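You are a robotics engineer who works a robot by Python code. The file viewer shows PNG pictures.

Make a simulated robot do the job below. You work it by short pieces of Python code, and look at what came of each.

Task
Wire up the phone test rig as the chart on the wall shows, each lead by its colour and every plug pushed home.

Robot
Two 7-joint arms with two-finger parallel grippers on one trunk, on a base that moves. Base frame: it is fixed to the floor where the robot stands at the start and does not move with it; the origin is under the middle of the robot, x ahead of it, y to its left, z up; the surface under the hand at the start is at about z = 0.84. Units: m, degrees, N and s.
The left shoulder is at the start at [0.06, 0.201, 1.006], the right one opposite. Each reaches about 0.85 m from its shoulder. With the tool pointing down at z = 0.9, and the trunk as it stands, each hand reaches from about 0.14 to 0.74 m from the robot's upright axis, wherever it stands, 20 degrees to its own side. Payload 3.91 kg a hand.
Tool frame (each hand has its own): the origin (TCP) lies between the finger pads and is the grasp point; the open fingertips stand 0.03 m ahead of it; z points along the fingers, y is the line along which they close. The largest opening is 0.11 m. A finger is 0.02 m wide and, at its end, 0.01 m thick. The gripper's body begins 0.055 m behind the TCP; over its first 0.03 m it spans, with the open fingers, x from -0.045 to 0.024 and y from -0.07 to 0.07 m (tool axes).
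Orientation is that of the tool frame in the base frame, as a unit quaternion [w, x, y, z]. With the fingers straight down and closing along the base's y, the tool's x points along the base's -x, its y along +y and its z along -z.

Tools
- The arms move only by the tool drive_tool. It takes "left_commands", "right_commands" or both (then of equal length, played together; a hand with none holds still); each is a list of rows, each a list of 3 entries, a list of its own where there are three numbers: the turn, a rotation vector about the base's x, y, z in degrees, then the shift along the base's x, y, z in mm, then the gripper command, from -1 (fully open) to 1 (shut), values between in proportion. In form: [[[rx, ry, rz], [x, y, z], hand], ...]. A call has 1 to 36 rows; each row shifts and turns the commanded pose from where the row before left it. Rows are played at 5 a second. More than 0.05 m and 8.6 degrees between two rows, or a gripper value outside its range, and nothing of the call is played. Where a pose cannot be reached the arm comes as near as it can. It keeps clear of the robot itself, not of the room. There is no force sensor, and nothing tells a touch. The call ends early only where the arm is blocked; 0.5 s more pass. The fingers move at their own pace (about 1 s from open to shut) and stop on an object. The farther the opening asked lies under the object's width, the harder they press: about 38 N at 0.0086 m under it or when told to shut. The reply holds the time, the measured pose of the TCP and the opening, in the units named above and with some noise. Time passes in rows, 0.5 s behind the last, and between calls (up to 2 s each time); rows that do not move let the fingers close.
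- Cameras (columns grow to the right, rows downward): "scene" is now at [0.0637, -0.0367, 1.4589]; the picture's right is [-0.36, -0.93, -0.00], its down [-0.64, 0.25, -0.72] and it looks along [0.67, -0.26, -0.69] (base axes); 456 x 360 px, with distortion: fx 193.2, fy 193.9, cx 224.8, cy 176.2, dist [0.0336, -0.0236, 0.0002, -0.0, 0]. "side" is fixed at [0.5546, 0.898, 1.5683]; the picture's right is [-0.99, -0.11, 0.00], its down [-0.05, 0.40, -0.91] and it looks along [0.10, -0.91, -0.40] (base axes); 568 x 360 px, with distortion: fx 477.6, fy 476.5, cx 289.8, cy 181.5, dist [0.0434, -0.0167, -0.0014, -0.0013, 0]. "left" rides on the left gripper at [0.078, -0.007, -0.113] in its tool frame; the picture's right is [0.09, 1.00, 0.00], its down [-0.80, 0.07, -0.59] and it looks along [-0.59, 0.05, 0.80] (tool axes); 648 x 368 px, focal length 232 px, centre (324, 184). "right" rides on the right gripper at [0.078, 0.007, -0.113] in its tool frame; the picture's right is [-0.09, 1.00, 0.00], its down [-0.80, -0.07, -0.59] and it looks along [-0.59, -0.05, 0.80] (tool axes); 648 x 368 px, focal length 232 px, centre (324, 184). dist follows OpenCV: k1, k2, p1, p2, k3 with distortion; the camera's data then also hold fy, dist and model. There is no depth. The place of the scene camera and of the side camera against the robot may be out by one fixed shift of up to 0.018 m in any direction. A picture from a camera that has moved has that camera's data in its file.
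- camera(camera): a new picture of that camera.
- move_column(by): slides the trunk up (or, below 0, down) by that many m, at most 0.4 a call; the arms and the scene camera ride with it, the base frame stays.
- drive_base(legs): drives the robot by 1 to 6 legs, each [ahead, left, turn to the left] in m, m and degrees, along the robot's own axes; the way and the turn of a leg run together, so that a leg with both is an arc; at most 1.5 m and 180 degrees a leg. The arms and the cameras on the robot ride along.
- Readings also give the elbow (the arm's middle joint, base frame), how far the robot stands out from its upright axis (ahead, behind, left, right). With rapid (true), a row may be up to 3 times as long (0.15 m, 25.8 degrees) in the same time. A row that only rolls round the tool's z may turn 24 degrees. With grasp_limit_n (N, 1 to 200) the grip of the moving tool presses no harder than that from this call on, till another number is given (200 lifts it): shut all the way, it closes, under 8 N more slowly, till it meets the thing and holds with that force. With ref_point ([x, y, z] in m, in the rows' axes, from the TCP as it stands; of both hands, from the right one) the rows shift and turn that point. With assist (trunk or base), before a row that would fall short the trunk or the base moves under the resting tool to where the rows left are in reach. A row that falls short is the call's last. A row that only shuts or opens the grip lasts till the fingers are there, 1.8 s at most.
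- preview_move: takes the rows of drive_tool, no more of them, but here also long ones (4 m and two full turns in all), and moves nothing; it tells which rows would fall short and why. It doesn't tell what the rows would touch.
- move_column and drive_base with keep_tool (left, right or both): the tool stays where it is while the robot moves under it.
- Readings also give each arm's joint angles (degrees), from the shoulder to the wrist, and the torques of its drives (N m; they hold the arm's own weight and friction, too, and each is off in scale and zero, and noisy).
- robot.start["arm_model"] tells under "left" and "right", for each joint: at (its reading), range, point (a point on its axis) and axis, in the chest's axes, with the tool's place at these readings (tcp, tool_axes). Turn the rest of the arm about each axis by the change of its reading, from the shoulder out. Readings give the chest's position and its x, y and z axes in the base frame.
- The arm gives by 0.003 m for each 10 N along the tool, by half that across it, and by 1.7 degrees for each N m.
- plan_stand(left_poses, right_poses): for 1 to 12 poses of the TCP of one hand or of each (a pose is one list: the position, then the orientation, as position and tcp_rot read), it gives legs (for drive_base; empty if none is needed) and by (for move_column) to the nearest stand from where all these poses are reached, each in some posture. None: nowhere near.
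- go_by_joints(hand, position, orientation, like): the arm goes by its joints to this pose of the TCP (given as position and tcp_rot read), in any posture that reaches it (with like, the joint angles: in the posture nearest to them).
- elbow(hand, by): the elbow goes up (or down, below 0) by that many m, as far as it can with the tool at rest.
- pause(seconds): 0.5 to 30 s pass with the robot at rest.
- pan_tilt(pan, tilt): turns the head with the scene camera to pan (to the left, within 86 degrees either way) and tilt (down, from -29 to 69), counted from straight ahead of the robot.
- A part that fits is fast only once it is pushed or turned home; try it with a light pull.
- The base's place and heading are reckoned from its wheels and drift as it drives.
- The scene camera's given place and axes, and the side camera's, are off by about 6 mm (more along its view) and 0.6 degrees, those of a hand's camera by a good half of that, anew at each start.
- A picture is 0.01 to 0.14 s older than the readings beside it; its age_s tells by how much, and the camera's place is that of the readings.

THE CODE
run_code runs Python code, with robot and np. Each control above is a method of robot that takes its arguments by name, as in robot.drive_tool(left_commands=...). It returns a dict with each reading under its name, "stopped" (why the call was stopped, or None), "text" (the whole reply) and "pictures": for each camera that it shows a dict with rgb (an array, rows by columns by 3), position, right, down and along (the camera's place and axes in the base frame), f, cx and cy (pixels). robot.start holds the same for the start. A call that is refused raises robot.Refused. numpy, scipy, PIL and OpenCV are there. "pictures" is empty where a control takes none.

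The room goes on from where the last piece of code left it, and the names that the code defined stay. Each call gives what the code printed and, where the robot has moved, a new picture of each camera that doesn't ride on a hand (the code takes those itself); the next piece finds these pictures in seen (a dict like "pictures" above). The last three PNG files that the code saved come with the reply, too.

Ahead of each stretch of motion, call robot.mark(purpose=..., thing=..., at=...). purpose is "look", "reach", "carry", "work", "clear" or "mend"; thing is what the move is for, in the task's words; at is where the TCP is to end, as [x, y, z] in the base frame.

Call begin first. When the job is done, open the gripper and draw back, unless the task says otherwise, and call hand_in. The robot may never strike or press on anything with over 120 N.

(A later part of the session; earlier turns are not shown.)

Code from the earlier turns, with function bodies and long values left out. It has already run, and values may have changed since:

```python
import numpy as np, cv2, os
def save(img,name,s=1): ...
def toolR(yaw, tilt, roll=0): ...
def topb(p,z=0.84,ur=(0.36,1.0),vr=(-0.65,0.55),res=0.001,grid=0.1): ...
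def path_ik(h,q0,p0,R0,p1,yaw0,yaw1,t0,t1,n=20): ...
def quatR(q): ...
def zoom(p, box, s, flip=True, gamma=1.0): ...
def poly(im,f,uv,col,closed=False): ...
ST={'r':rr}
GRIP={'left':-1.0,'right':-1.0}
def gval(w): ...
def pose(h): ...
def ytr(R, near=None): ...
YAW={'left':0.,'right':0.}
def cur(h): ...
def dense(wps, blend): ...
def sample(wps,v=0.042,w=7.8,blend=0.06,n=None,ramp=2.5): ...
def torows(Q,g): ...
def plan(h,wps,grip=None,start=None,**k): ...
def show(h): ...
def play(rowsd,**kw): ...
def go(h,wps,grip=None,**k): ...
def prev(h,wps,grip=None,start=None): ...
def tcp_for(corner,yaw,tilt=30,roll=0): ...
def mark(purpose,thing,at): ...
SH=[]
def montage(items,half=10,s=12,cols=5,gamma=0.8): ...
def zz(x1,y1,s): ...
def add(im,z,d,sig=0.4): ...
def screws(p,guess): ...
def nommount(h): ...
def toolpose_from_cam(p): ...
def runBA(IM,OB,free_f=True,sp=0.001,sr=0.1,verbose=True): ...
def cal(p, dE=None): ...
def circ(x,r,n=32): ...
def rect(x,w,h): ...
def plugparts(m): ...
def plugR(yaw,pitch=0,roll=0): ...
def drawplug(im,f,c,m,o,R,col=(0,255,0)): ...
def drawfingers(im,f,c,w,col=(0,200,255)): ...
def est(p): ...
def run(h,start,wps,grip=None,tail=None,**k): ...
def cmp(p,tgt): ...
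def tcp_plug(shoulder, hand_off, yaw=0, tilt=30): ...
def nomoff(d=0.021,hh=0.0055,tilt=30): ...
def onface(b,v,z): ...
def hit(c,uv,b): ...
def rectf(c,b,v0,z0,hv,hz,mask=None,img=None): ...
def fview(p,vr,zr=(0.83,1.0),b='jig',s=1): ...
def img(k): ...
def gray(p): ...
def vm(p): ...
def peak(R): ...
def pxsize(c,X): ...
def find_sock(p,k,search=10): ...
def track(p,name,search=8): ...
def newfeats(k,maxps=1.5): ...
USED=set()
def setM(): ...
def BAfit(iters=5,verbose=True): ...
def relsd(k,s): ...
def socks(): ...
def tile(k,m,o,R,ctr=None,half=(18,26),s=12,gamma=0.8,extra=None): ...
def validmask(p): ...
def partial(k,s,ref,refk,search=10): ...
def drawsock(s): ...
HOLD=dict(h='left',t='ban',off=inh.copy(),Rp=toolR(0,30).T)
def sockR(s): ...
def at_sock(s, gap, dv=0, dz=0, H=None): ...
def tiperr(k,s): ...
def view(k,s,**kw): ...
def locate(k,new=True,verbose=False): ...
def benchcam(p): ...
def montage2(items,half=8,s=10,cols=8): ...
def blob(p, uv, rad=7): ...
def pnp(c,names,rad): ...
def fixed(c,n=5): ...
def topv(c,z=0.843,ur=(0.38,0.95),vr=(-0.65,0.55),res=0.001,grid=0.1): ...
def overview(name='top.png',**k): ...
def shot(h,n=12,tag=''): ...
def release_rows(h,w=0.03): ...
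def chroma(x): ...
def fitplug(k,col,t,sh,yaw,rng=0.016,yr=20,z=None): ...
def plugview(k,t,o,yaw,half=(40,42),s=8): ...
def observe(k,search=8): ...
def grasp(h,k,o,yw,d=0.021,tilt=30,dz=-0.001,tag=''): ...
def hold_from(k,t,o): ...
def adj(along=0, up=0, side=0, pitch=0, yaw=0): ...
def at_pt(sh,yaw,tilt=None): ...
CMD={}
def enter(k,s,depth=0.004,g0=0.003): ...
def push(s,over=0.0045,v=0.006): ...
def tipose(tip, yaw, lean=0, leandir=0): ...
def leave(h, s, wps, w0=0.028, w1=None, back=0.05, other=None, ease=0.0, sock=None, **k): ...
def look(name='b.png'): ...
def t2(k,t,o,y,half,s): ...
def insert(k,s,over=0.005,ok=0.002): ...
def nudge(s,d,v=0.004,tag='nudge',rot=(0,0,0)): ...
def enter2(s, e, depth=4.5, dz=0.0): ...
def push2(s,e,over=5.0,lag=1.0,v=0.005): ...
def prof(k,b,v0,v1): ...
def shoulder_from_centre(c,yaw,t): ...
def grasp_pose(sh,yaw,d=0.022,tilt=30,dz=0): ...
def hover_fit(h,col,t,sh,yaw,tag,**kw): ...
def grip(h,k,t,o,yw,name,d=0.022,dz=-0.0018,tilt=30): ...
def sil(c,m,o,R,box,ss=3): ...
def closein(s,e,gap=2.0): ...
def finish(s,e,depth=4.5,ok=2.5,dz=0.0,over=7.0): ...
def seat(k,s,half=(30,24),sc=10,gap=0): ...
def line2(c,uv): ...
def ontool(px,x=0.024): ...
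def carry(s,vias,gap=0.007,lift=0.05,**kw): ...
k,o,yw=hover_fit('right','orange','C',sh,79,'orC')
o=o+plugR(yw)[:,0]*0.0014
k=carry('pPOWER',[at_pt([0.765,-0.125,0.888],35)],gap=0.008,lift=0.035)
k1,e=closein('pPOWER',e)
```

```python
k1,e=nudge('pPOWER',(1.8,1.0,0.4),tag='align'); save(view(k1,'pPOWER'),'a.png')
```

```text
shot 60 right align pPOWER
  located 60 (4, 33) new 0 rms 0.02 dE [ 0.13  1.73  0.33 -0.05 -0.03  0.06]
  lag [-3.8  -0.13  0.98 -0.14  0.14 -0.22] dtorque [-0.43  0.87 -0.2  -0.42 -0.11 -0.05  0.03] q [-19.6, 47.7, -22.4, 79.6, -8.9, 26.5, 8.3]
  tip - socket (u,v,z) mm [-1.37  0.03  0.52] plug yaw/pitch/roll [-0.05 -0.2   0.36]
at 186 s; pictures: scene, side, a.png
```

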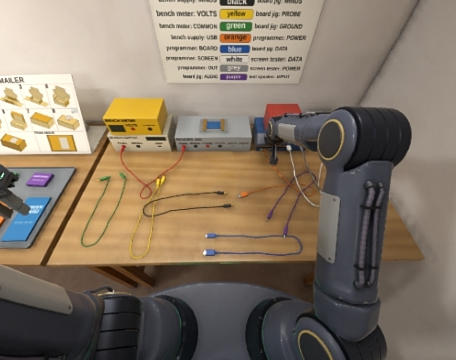

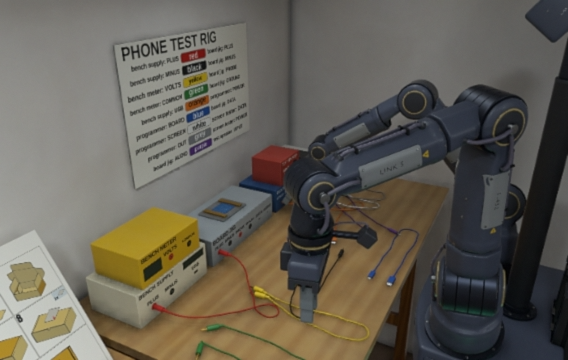

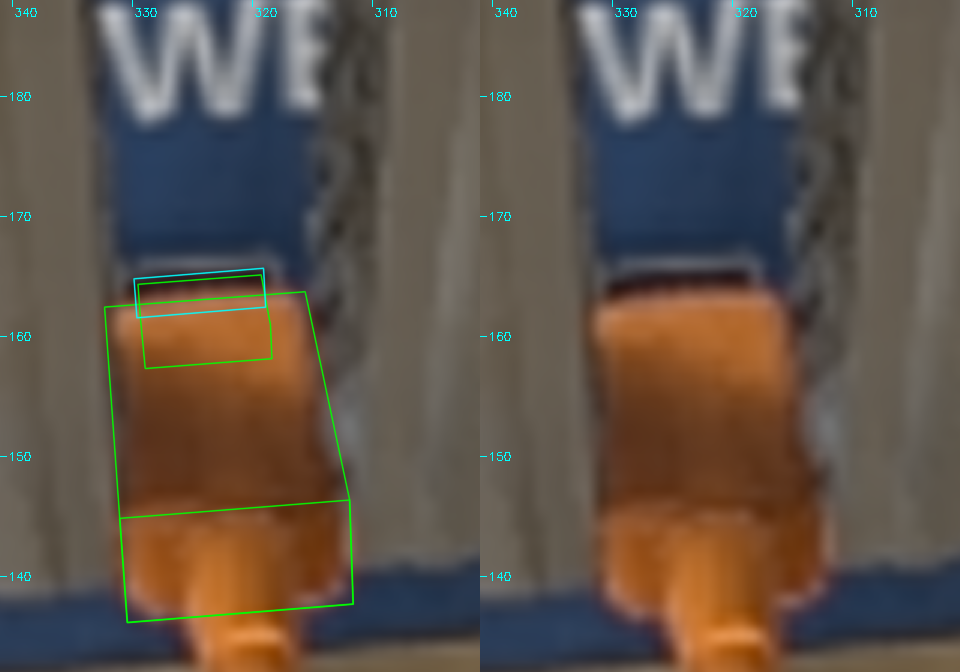

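```python
HOLD['t0']=np.array(ST['r']['right_joint torques'])
k1,k2,e=finish('pPOWER',e,depth=6.0,ok=2.8,dz=0.4,over=6.5)
```

```text
shot 61 right enter pPOWER
  located 61 (4, 38) new 0 rms 0.02 dE [ 0.18  0.26  0.99 -0.    0.01  0.01]
  dtorque [ 0.42 -0.37  0.44 -3.    0.04 -1.51 -0.03]
  tip - socket (u,v,z) mm [2.4  0.32 0.5 ] plug yaw/pitch/roll [-0.05 -0.83  0.35]
at 187 s; pictures: scene, side, a.png
```

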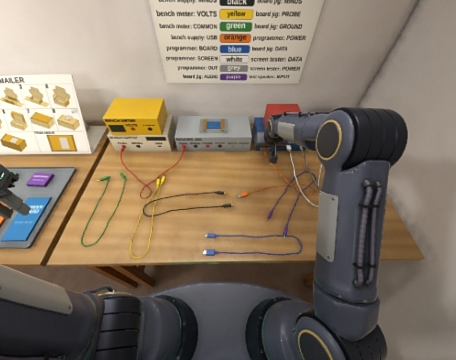

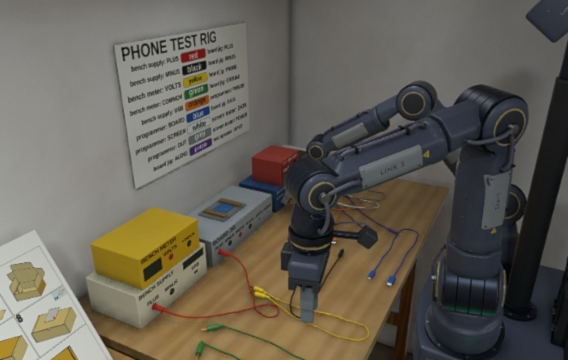

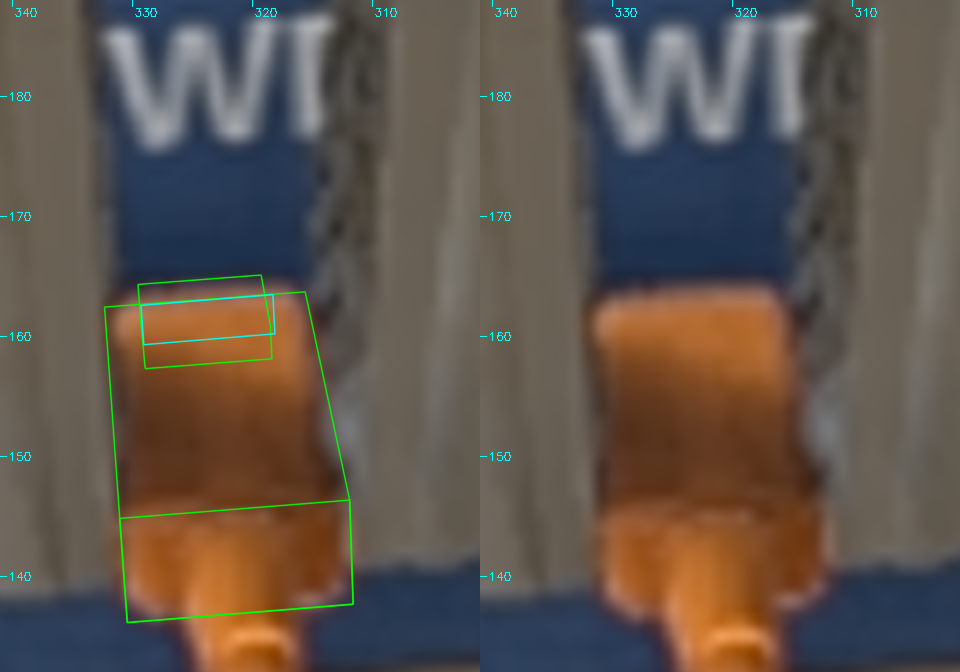

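```python
k2,e=nudge('pPOWER',(4.0,-0.2,0),rot=(0,0.4,0)); save(view(k2,'pPOWER'),'a.png')
```

```text
shot 62 right nudge pPOWER
  located 62 (4, 36) new 0 rms 0.03 dE [-0.67  1.35 -0.93  0.19  0.02  0.05]
  lag [-7.78  0.26  1.34 -0.12 -0.74 -0.29] dtorque [-0.41 -0.59  0.24 -4.3  -0.09 -2.02  0.04] q [-18.9, 49.0, -21.8, 76.9, -8.7, 28.4, 7.9]
  tip - socket (u,v,z) mm [5.8  0.32 0.45] plug yaw/pitch/roll [-0.02 -0.67  0.29]
at 188 s; pictures: scene, side, a.png
```

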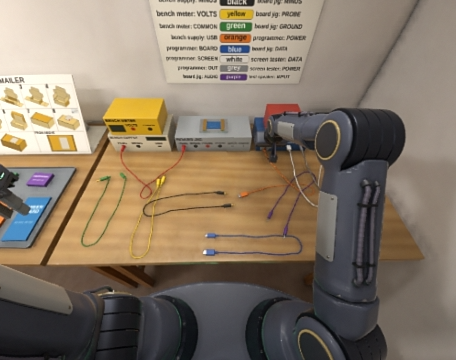

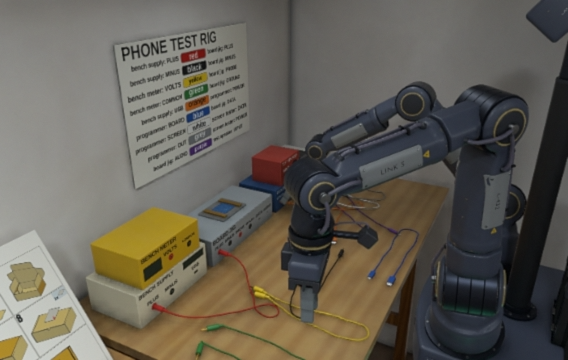

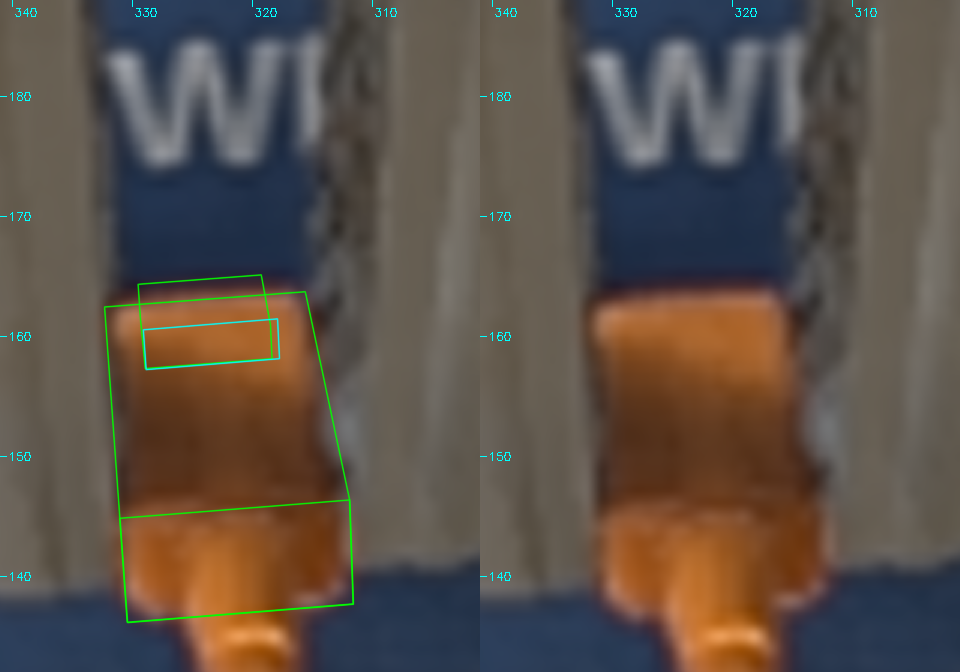

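```python
k2,e=nudge('pPOWER',(3.5,0,0)); save(view(k2,'pPOWER'),'a.png')
overview()
```

```text
shot 63 right nudge pPOWER
  located 63 (4, 37) new 0 rms 0.02 dE [-0.11  0.94 -0.89  0.08 -0.04  0.09]
  lag [-10.97   0.2    1.61  -0.18  -1.22  -0.32] dtorque [ 0.04 -0.37  0.11 -6.1  -0.14 -3.12  0.03] q [-18.7, 49.3, -21.7, 76.2, -8.6, 29.2, 7.8]
  tip - socket (u,v,z) mm [5.87 0.29 0.39] plug yaw/pitch/roll [-0.08 -1.15  0.25]
at 189 s; pictures: scene, side, a.png, top.png
```

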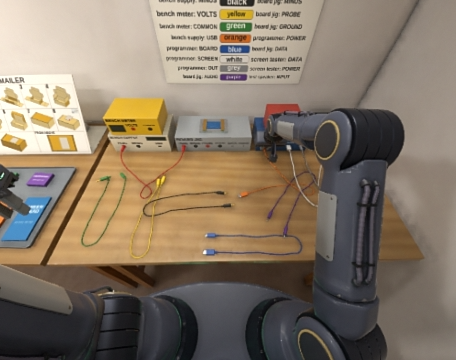

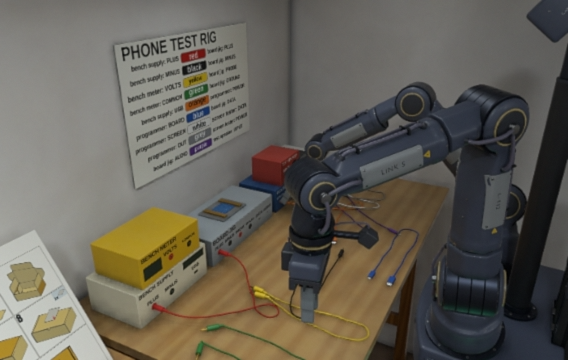

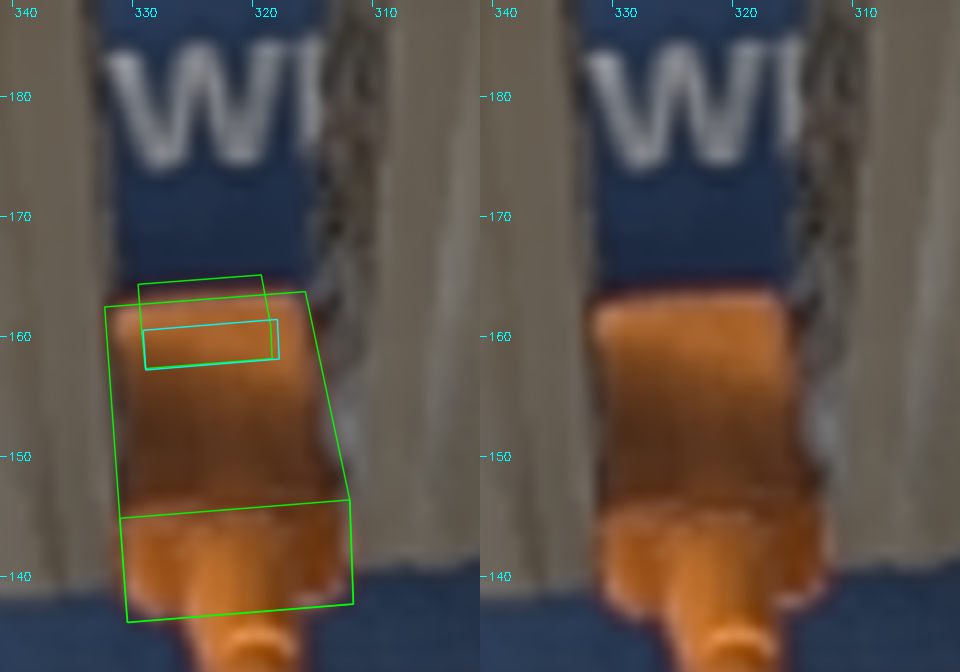

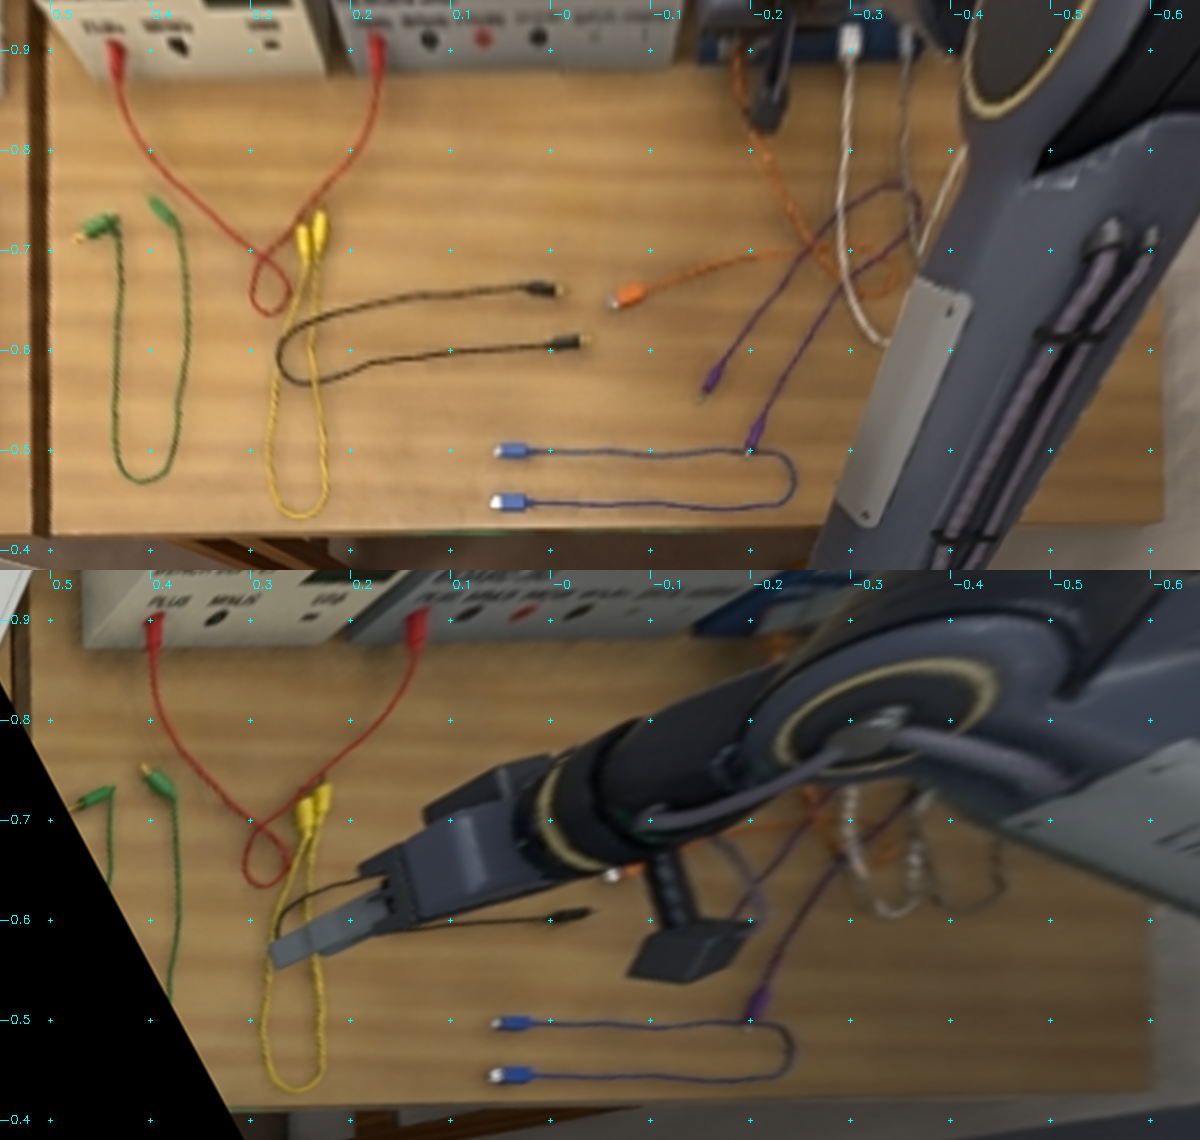

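```python
USED.add('pPOWER'); sc=fixed('scene',12)
save(topv(sc,z=0.845,ur=(0.56,0.76),vr=(-0.12,0.32),res=0.0004,grid=0.02),'a.png')
sh=shoulder_from_centre((0.660,0.008),-92,'ban'); g=grasp_pose(sh,-92); hv=g+[0,0,0.037,0,0,0]
viaL=[np.array([0.60,0.20,0.99,-55,20,0])]
prev('left',viaL+[hv,g],start=CMD['left'])
shA=shoulder_from_centre((0.653,-0.078),113,'A'); gA=grasp_pose(shA,113)
prev('left',[np.array([0.70,0.15,0.97,30,30,0]),gA+[0,0,0.04,0,0,0],gA],start=CMD['left'])
s=CMD['right']; out=s.copy(); out[:3]-=toolR(*s[3:])[:,2]*0.05
waitR=np.array([0.56,-0.44,1.03,45,20,0])
prev('right',[out,np.array([0.72,-0.26,0.99,15,28,0]),waitR],start=s);
```

```text
every row is in reach
left hand would fall short: row 3, 4 (row 3: the arm would meet the other arm; short by 0.089 m and 29.0 degrees; no clear posture reaches the last pose from here; it does with the base 0.1 m ahead and 0.0 to the left; it does with the tool turned by [0.0, -13.0, -8.0] degrees about the base axes; with assist the robot looks for a place from which the rows are in reach)
every row is in reach
at 189 s; pictures: scene, side, a.png
```

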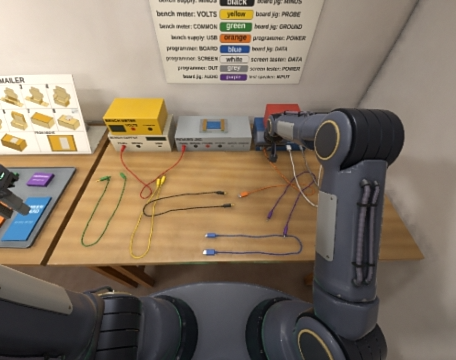

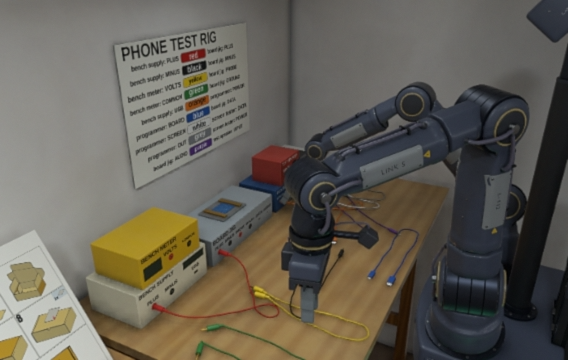

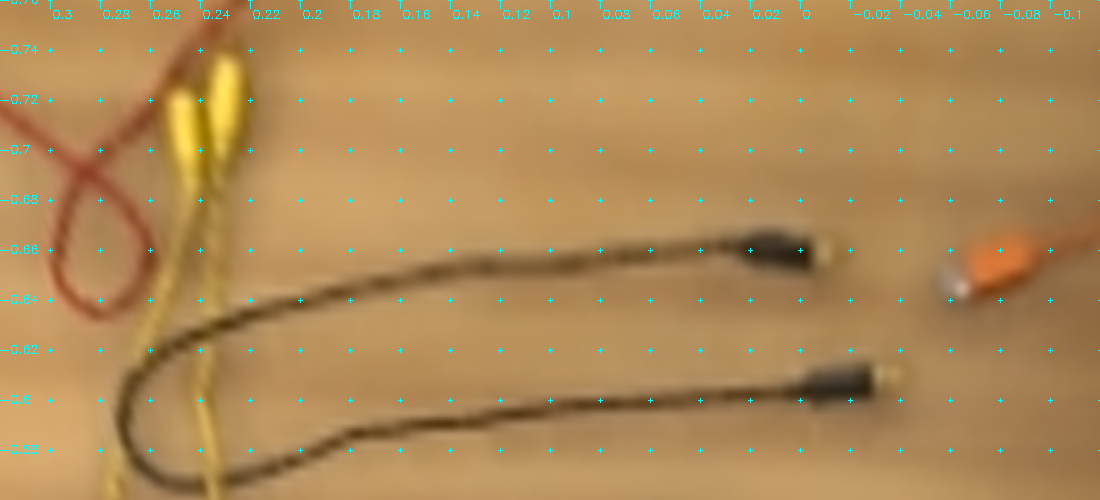

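```python
def swap(h,wps,h2,wps2,w2,ease,w0=0.028,w1=None,delay=0,back=0.05):
    # hand h lets go and draws back; hand h2 starts on its way once the fingers of h are open
    Q2,r2=plan(h2,wps2,gval(w2),start=CMD[h2]); z=[[0,0,0],[0,0,0],GRIP[h2]]
    leave(h,CMD[h],wps,w0=w0,w1=w1,ease=ease,back=back,other={h2:[list(z) for _ in range((3 if ease else 1)+delay)]+r2})
    CMD[h2]=Q2[-1]; YAW[h2]=Q2[-1,3]; show(h2)
sh=shoulder_from_centre((0.660,0.008),-95,'ban'); g=grasp_pose(sh,-95); hv=g+[0,0,0.037,0,0,0]
mark('reach','black lead plug for bench supply MINUS',g)
swap('right',[np.array([0.72,-0.26,0.99,15,28,0]),waitR],'left',viaL+[hv],0.028,ease=0.0088,w0=0.028)
k,o,yw=hover_fit('left','black','ban',sh,-95,'bk1')
```

```text
right pos [ 0.5574 -0.4391  1.0322] ytr [44.92 20.05 -0.33] open 0.0278 q [18.4, 2.0, -17.9, 95.2, 4.8, 68.1, -85.8] elbow [ 0.26  -0.325  1.321] chest z 1.0083 t 194.4
left pos [0.6629 0.0251 0.9085] ytr [-94.81  30.14  -0.37] open 0.0274 q [-37.3, 42.8, -36.4, 97.1, 42.7, 55.6, -112.5] elbow [0.434 0.148 1.287] chest z 1.0083 t 194.4
shot 64 left hover bk1
  located 64 (2, 10) new 1 rms 0.03 dE [ 0.11  0.79 -0.84  0.09 -0.05 -0.04]
  plug shoulder [ 0.6585 -0.0053  0.8454] yaw -93.9 cost 238
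at 194 s; pictures: scene, side, a.png, b.png
```

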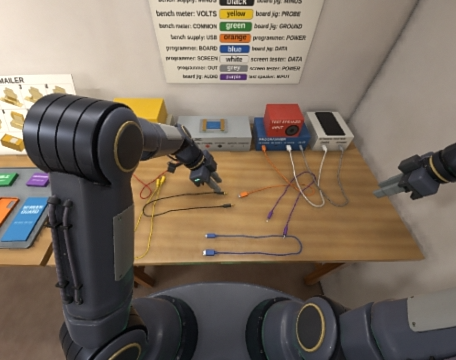

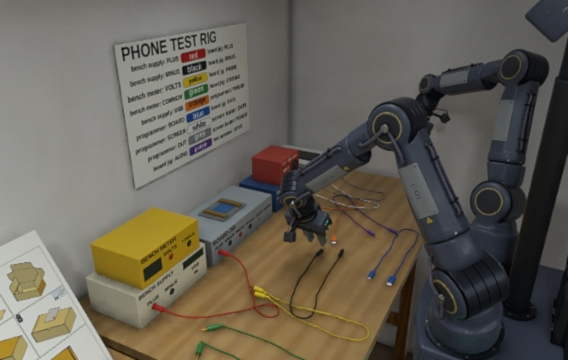

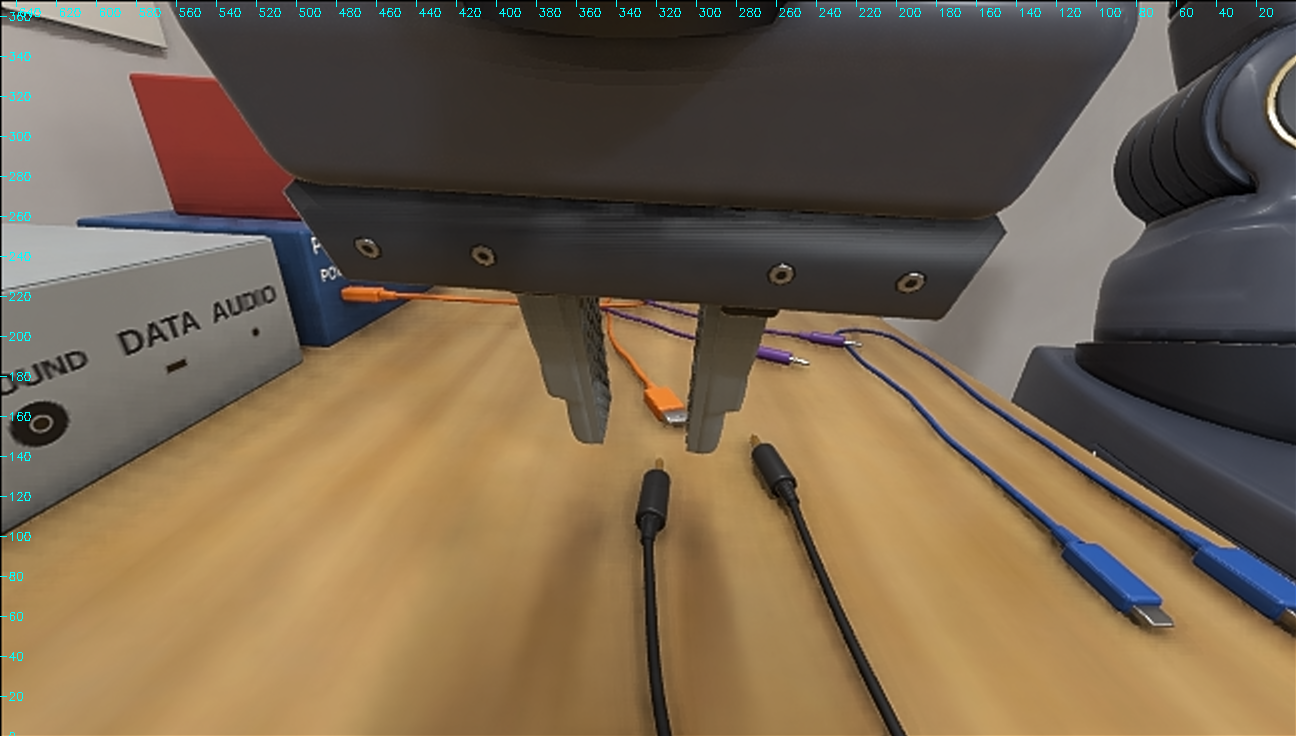

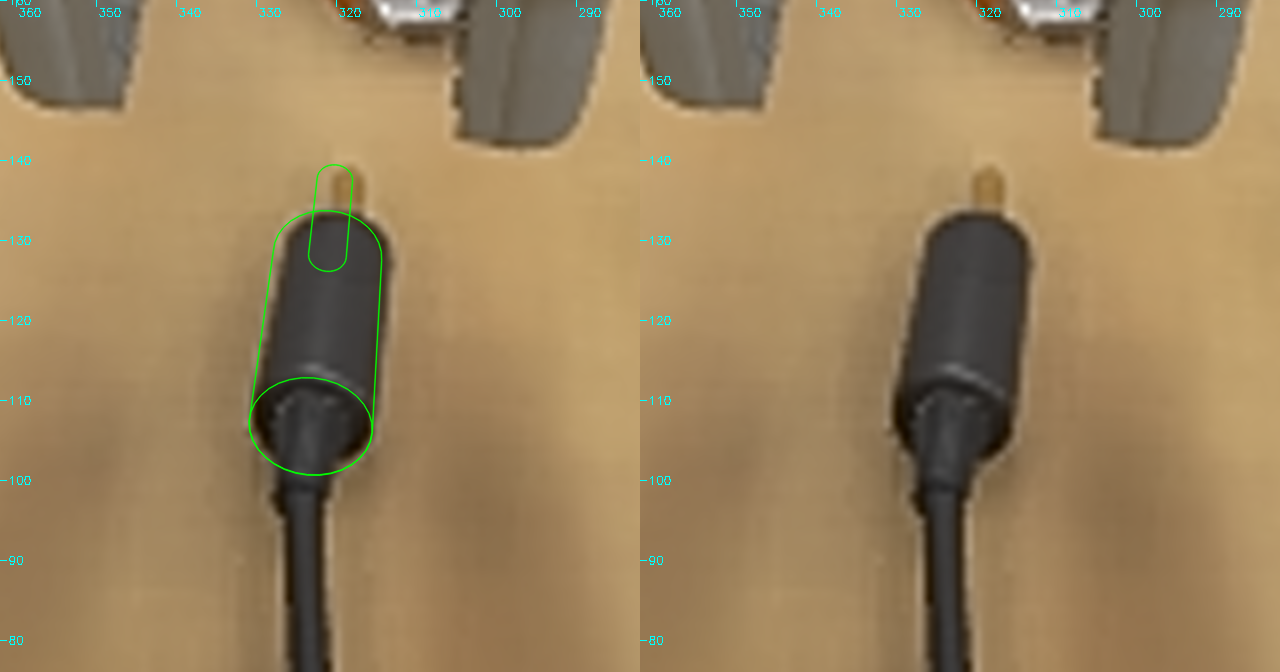

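```python
save(seat(k,'pPOWER',half=(26,16),sc=16),'b.png')
o=o+plugR(yw)@np.array([0.0002,-0.0010,0]); yw=yw-2.0
k2=grip('left',k,'ban',o,yw,'black lead plug for bench supply MINUS',d=0.022,dz=-0.001)
```

```text
left pos [0.6584 0.0217 0.8717] ytr [-96.42  30.22   0.  ] open 0.0101 q [-33.9, 46.2, -32.7, 98.8, 44.9, 51.0, -117.9] elbow [0.457 0.149 1.272] chest z 1.0084 t 196.2
  rows 6 reading move - commanded (mm,deg) [-0.42  0.14  1.84 -0.53  0.17  0.1 ]
  torque change [-0.18  1.34  0.34  1.07 -0.23 -0.17 -0.01]
shot 65 left grasp black lead plug for bench supply MINUS
  cam-tgt [-1.25  0.09  0.86 -0.43  0.16 -0.01]  read-tgt [-2.05 -1.7   1.87 -0.57  0.22  0.  ]
  located 65 (2, 8) new 1 rms 0.03 dE [ 0.54  0.47 -0.09  0.07 -0.09 -0.05]
  true-tgt [-0.71  0.55  0.77 -0.49  0.08  0.07] corner above table mm -0.22 located True
  hold [22.43  0.2   5.42] tilt 30.08
at 196 s; pictures: scene, side, b.png, a.png
```

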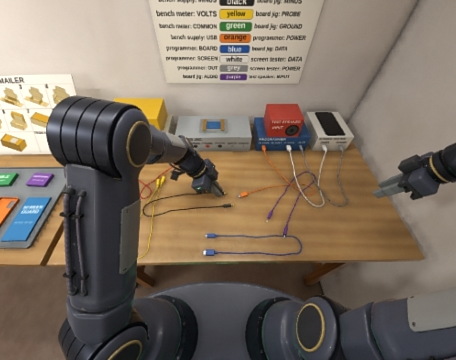

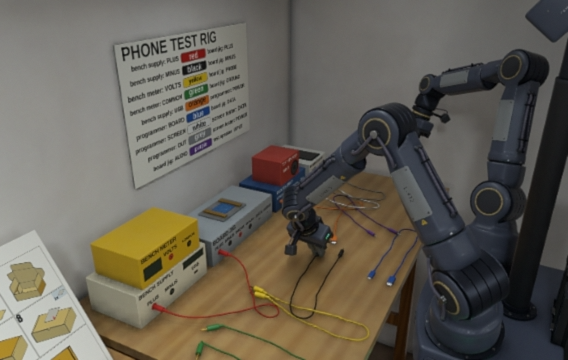

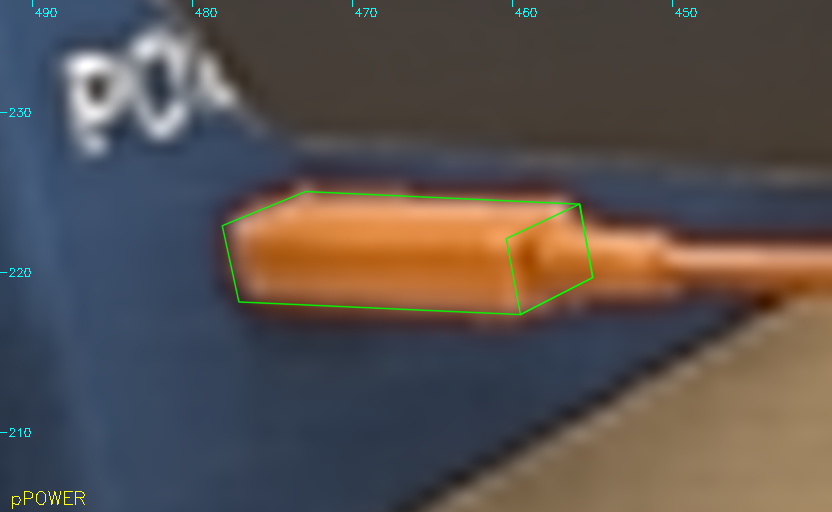

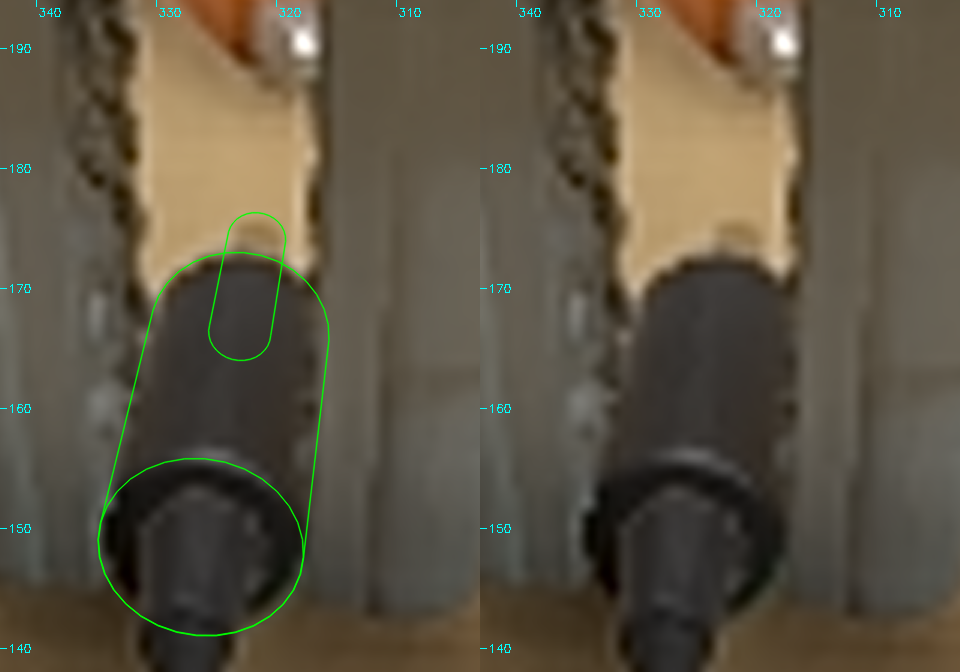

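```python
adj(up=-0.2)
k=carry('sMINUS',[at_pt([0.715,0.11,0.905],-58),at_pt([0.775,0.29,0.905],-14)],gap=0.008,lift=0.045)
e=tiperr(k,'sMINUS'); save(zoom(SH[k],(0,0,648,368),2)[0],'b.png')
k1,e=closein('sMINUS',e); save(np.hstack([view(k,'sMINUS')[:,:480],view(k1,'sMINUS')]),'a.png')
```

```text
left pos [0.8207 0.3549 0.8974] ytr [ 0.59 29.91  0.14] open 0.0101 q [-19.1, 52.1, -61.3, 81.7, 59.3, 39.0, -57.6] elbow [0.504 0.183 1.234] chest z 1.0081 t 200.1
  rows 18 reading move - commanded (mm,deg) [-1.48 -1.23 -0.78  0.23 -0.38  0.14]
shot 66 left near sMINUS
  located 66 (2, 6) new 9 rms 0.01 dE [-0.22  0.54 -0.88 -0.01  0.01  0.05]
  true-tgt [-4.87 -2.17  1.68 -0.34 -0.12  0.19]
  tip - socket (u,v,z) mm [-13.19  -2.32   1.67] plug yaw/pitch/roll [-0.33 -0.12  0.19]
shot 67 left close sMINUS
  located 67 (1, 13) new 0 rms 0.01 dE [-1.23 -0.24  0.32 -0.05 -0.02 -0.03]
  tip - socket (u,v,z) mm [-1.53  0.66 -0.9 ] plug yaw/pitch/roll [0.15 0.18 0.19]
at 203 s; pictures: scene, side, b.png, a.png
```

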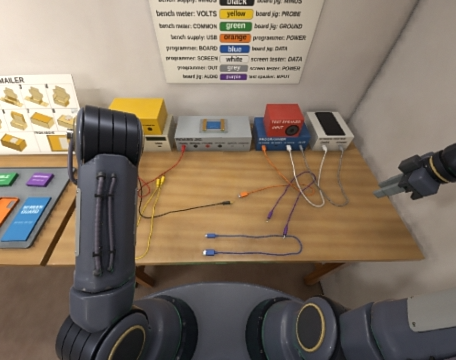

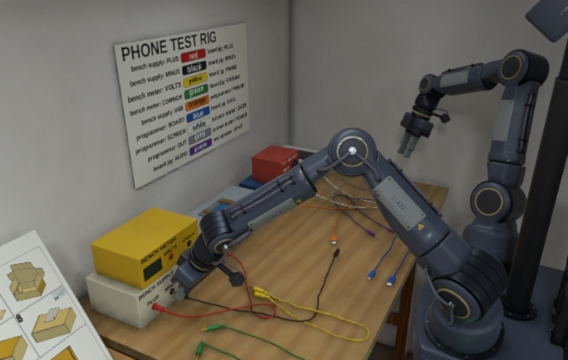

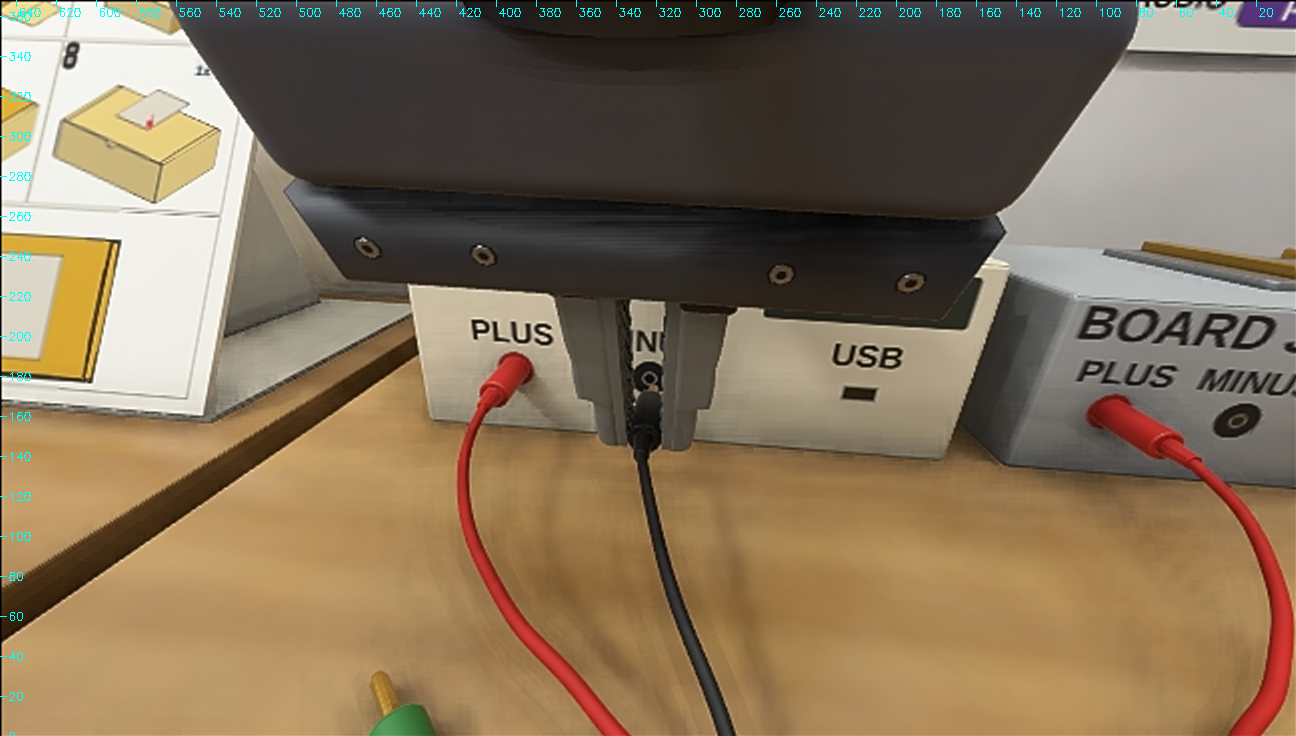

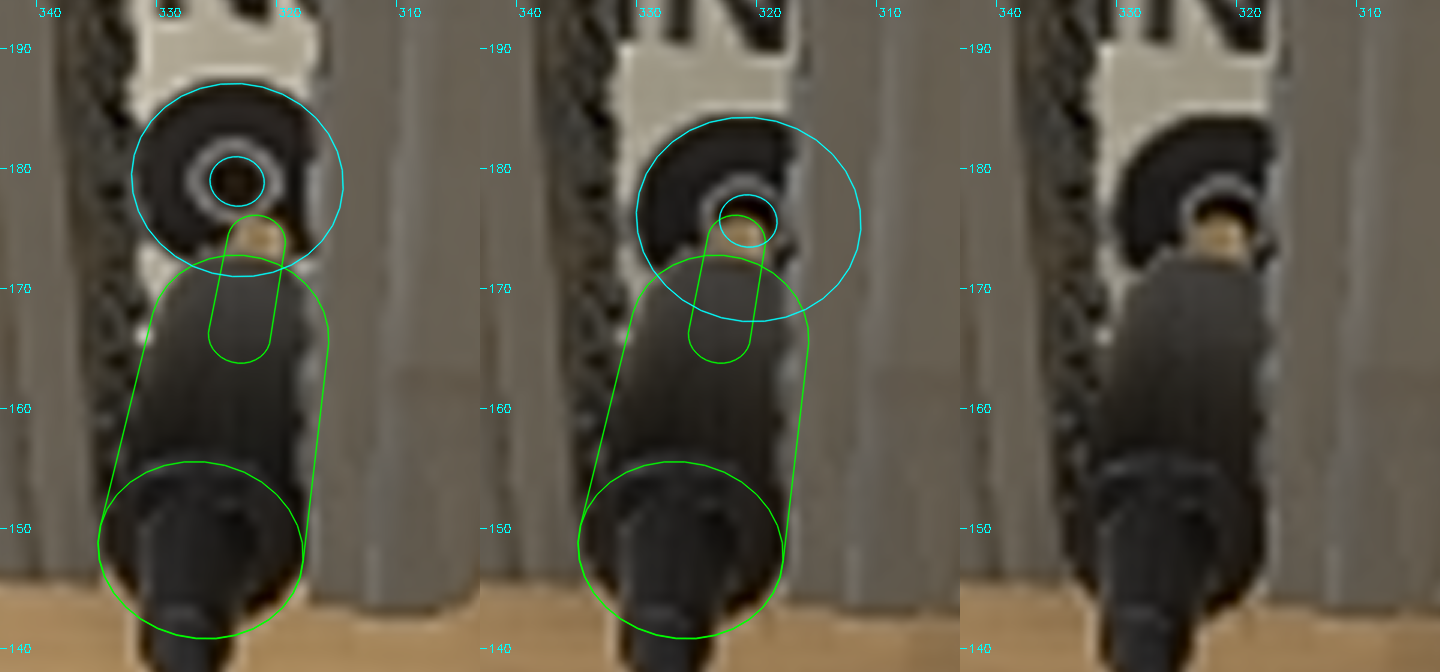

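```python
e=e*np.array([1,0.7,1]); k1,k2,e=finish('sMINUS',e,depth=4.5,ok=2.5,over=7)
```

```text
shot 68 left enter sMINUS
  located 68 (1, 16) new 0 rms 0.02 dE [-0.41 -0.26  0.41 -0.    0.01  0.08]
  dtorque [ 0.71  0.22 -0.85 -0.07 -0.27  0.09  0.07]
  tip - socket (u,v,z) mm [ 5.65  0.28 -0.19] plug yaw/pitch/roll [-0.    0.16  0.02]
shot 69 left home sMINUS
  located 69 (1, 15) new 0 rms 0.02 dE [ 0.76  0.28 -0.94  0.07  0.01  0.  ]
  dtorque [-0.33 -1.31 -0.98 -6.42  1.25 -2.55  0.2 ]
  tip - socket (u,v,z) mm [12.44  0.28 -0.2 ] plug yaw/pitch/roll [-0.17 -1.1  -0.27]
  lag along 10.3
at 206 s; pictures: scene, side, a.png
```

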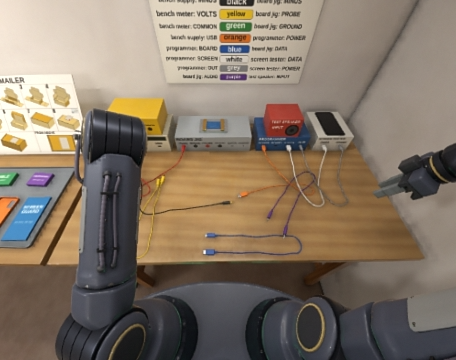

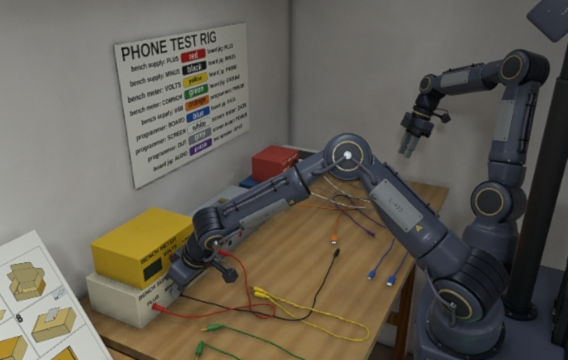

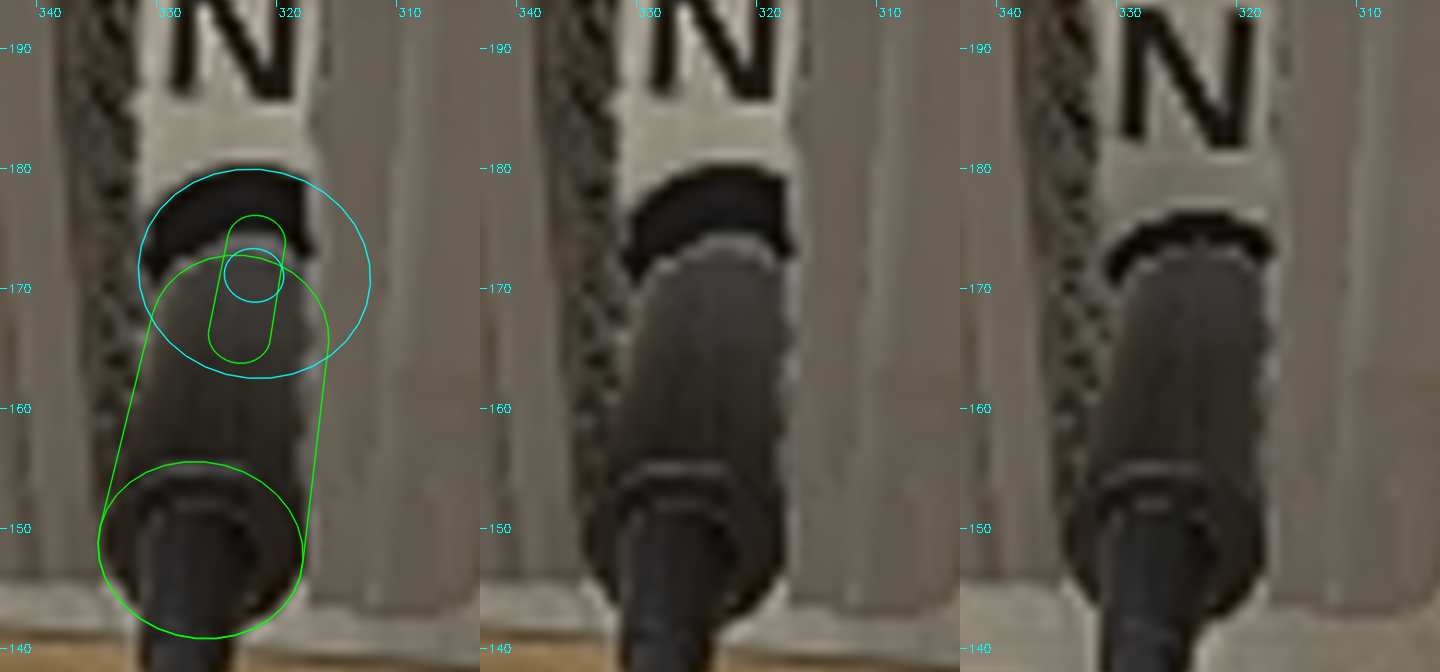

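```python
print([(i,p['tag']) for i,p in enumerate(SH) if 'PLUS' in p['tag']])
ks=[i for i,p in enumerate(SH) if 'PLUS' in p['tag'] and ('home' in p['tag'] or 'nudge' in p['tag'] or 'push' in p['tag'])]
ims=[zoom(cal(SH[i]),(303,138,343,194),8,gamma=0.7)[0] for i in ks+[69]]
save(np.hstack(ims),'a.png')
save(np.hstack([seat(66,'sPLUS',half=(24,22),sc=12),seat(66,'jPLUS',half=(34,22),sc=12)]),'b.png')
```

```text
[(5, 'pre jPLUS'), (6, 'near jPLUS'), (7, 'in5 jPLUS'), (8, 'home jPLUS'), (9, 'home2 jPLUS'), (10, 'pull jPLUS'), (13, 'near sPLUS'), (14, 'enter sPLUS'), (15, 'home sPLUS')]
at 206 s; pictures: a.png, b.png
```

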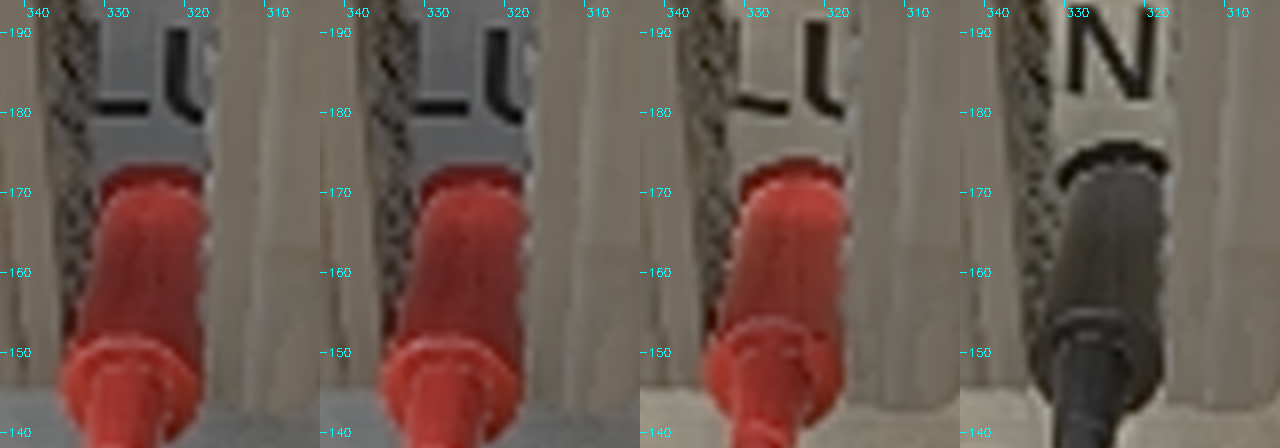

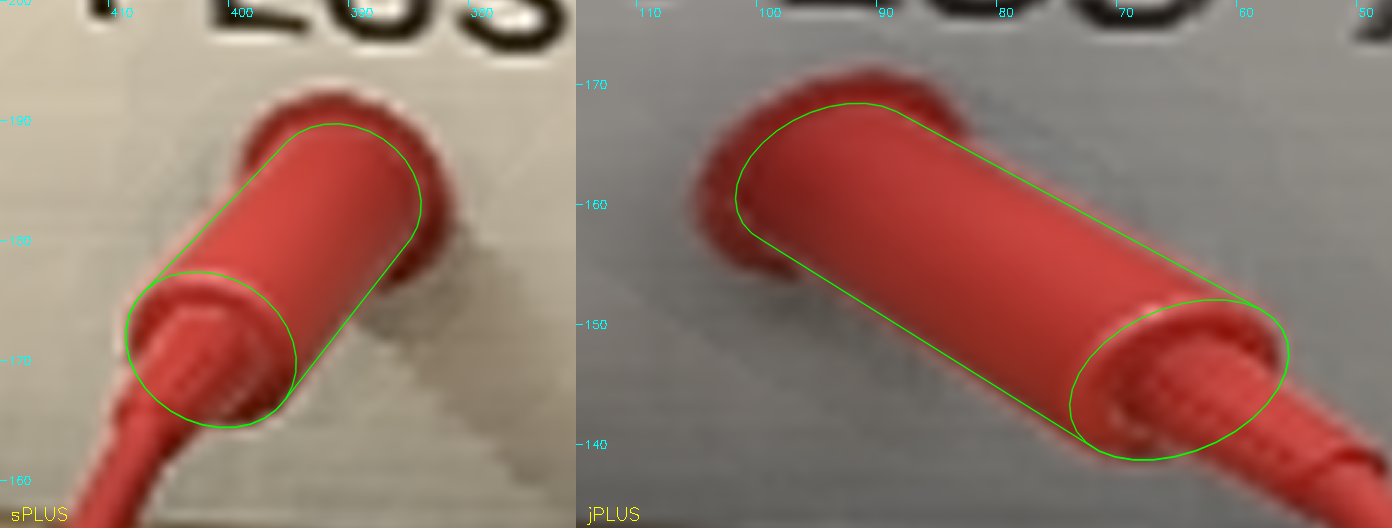

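```python
k2,e=nudge('sMINUS',(2.0,0,0),rot=(0,0.3,0)); save(view(k2,'sMINUS'),'a.png'); overview()
```

```text
shot 70 left nudge sMINUS
  located 70 (1, 15) new 0 rms 0.02 dE [ 0.87 -0.82  0.36  0.04 -0.02 -0.04]
  lag [-12.26  -1.32   1.5   -0.41  -1.65  -0.  ] dtorque [-1.61 -0.95 -0.14 -7.38  1.71 -2.67  0.15] q [-16.0, 56.2, -61.4, 73.1, 57.2, 43.2, -51.6]
  tip - socket (u,v,z) mm [12.4   0.28 -0.19] plug yaw/pitch/roll [-0.07 -1.23 -0.2 ]
at 206 s; pictures: scene, side, a.png, top.png
```

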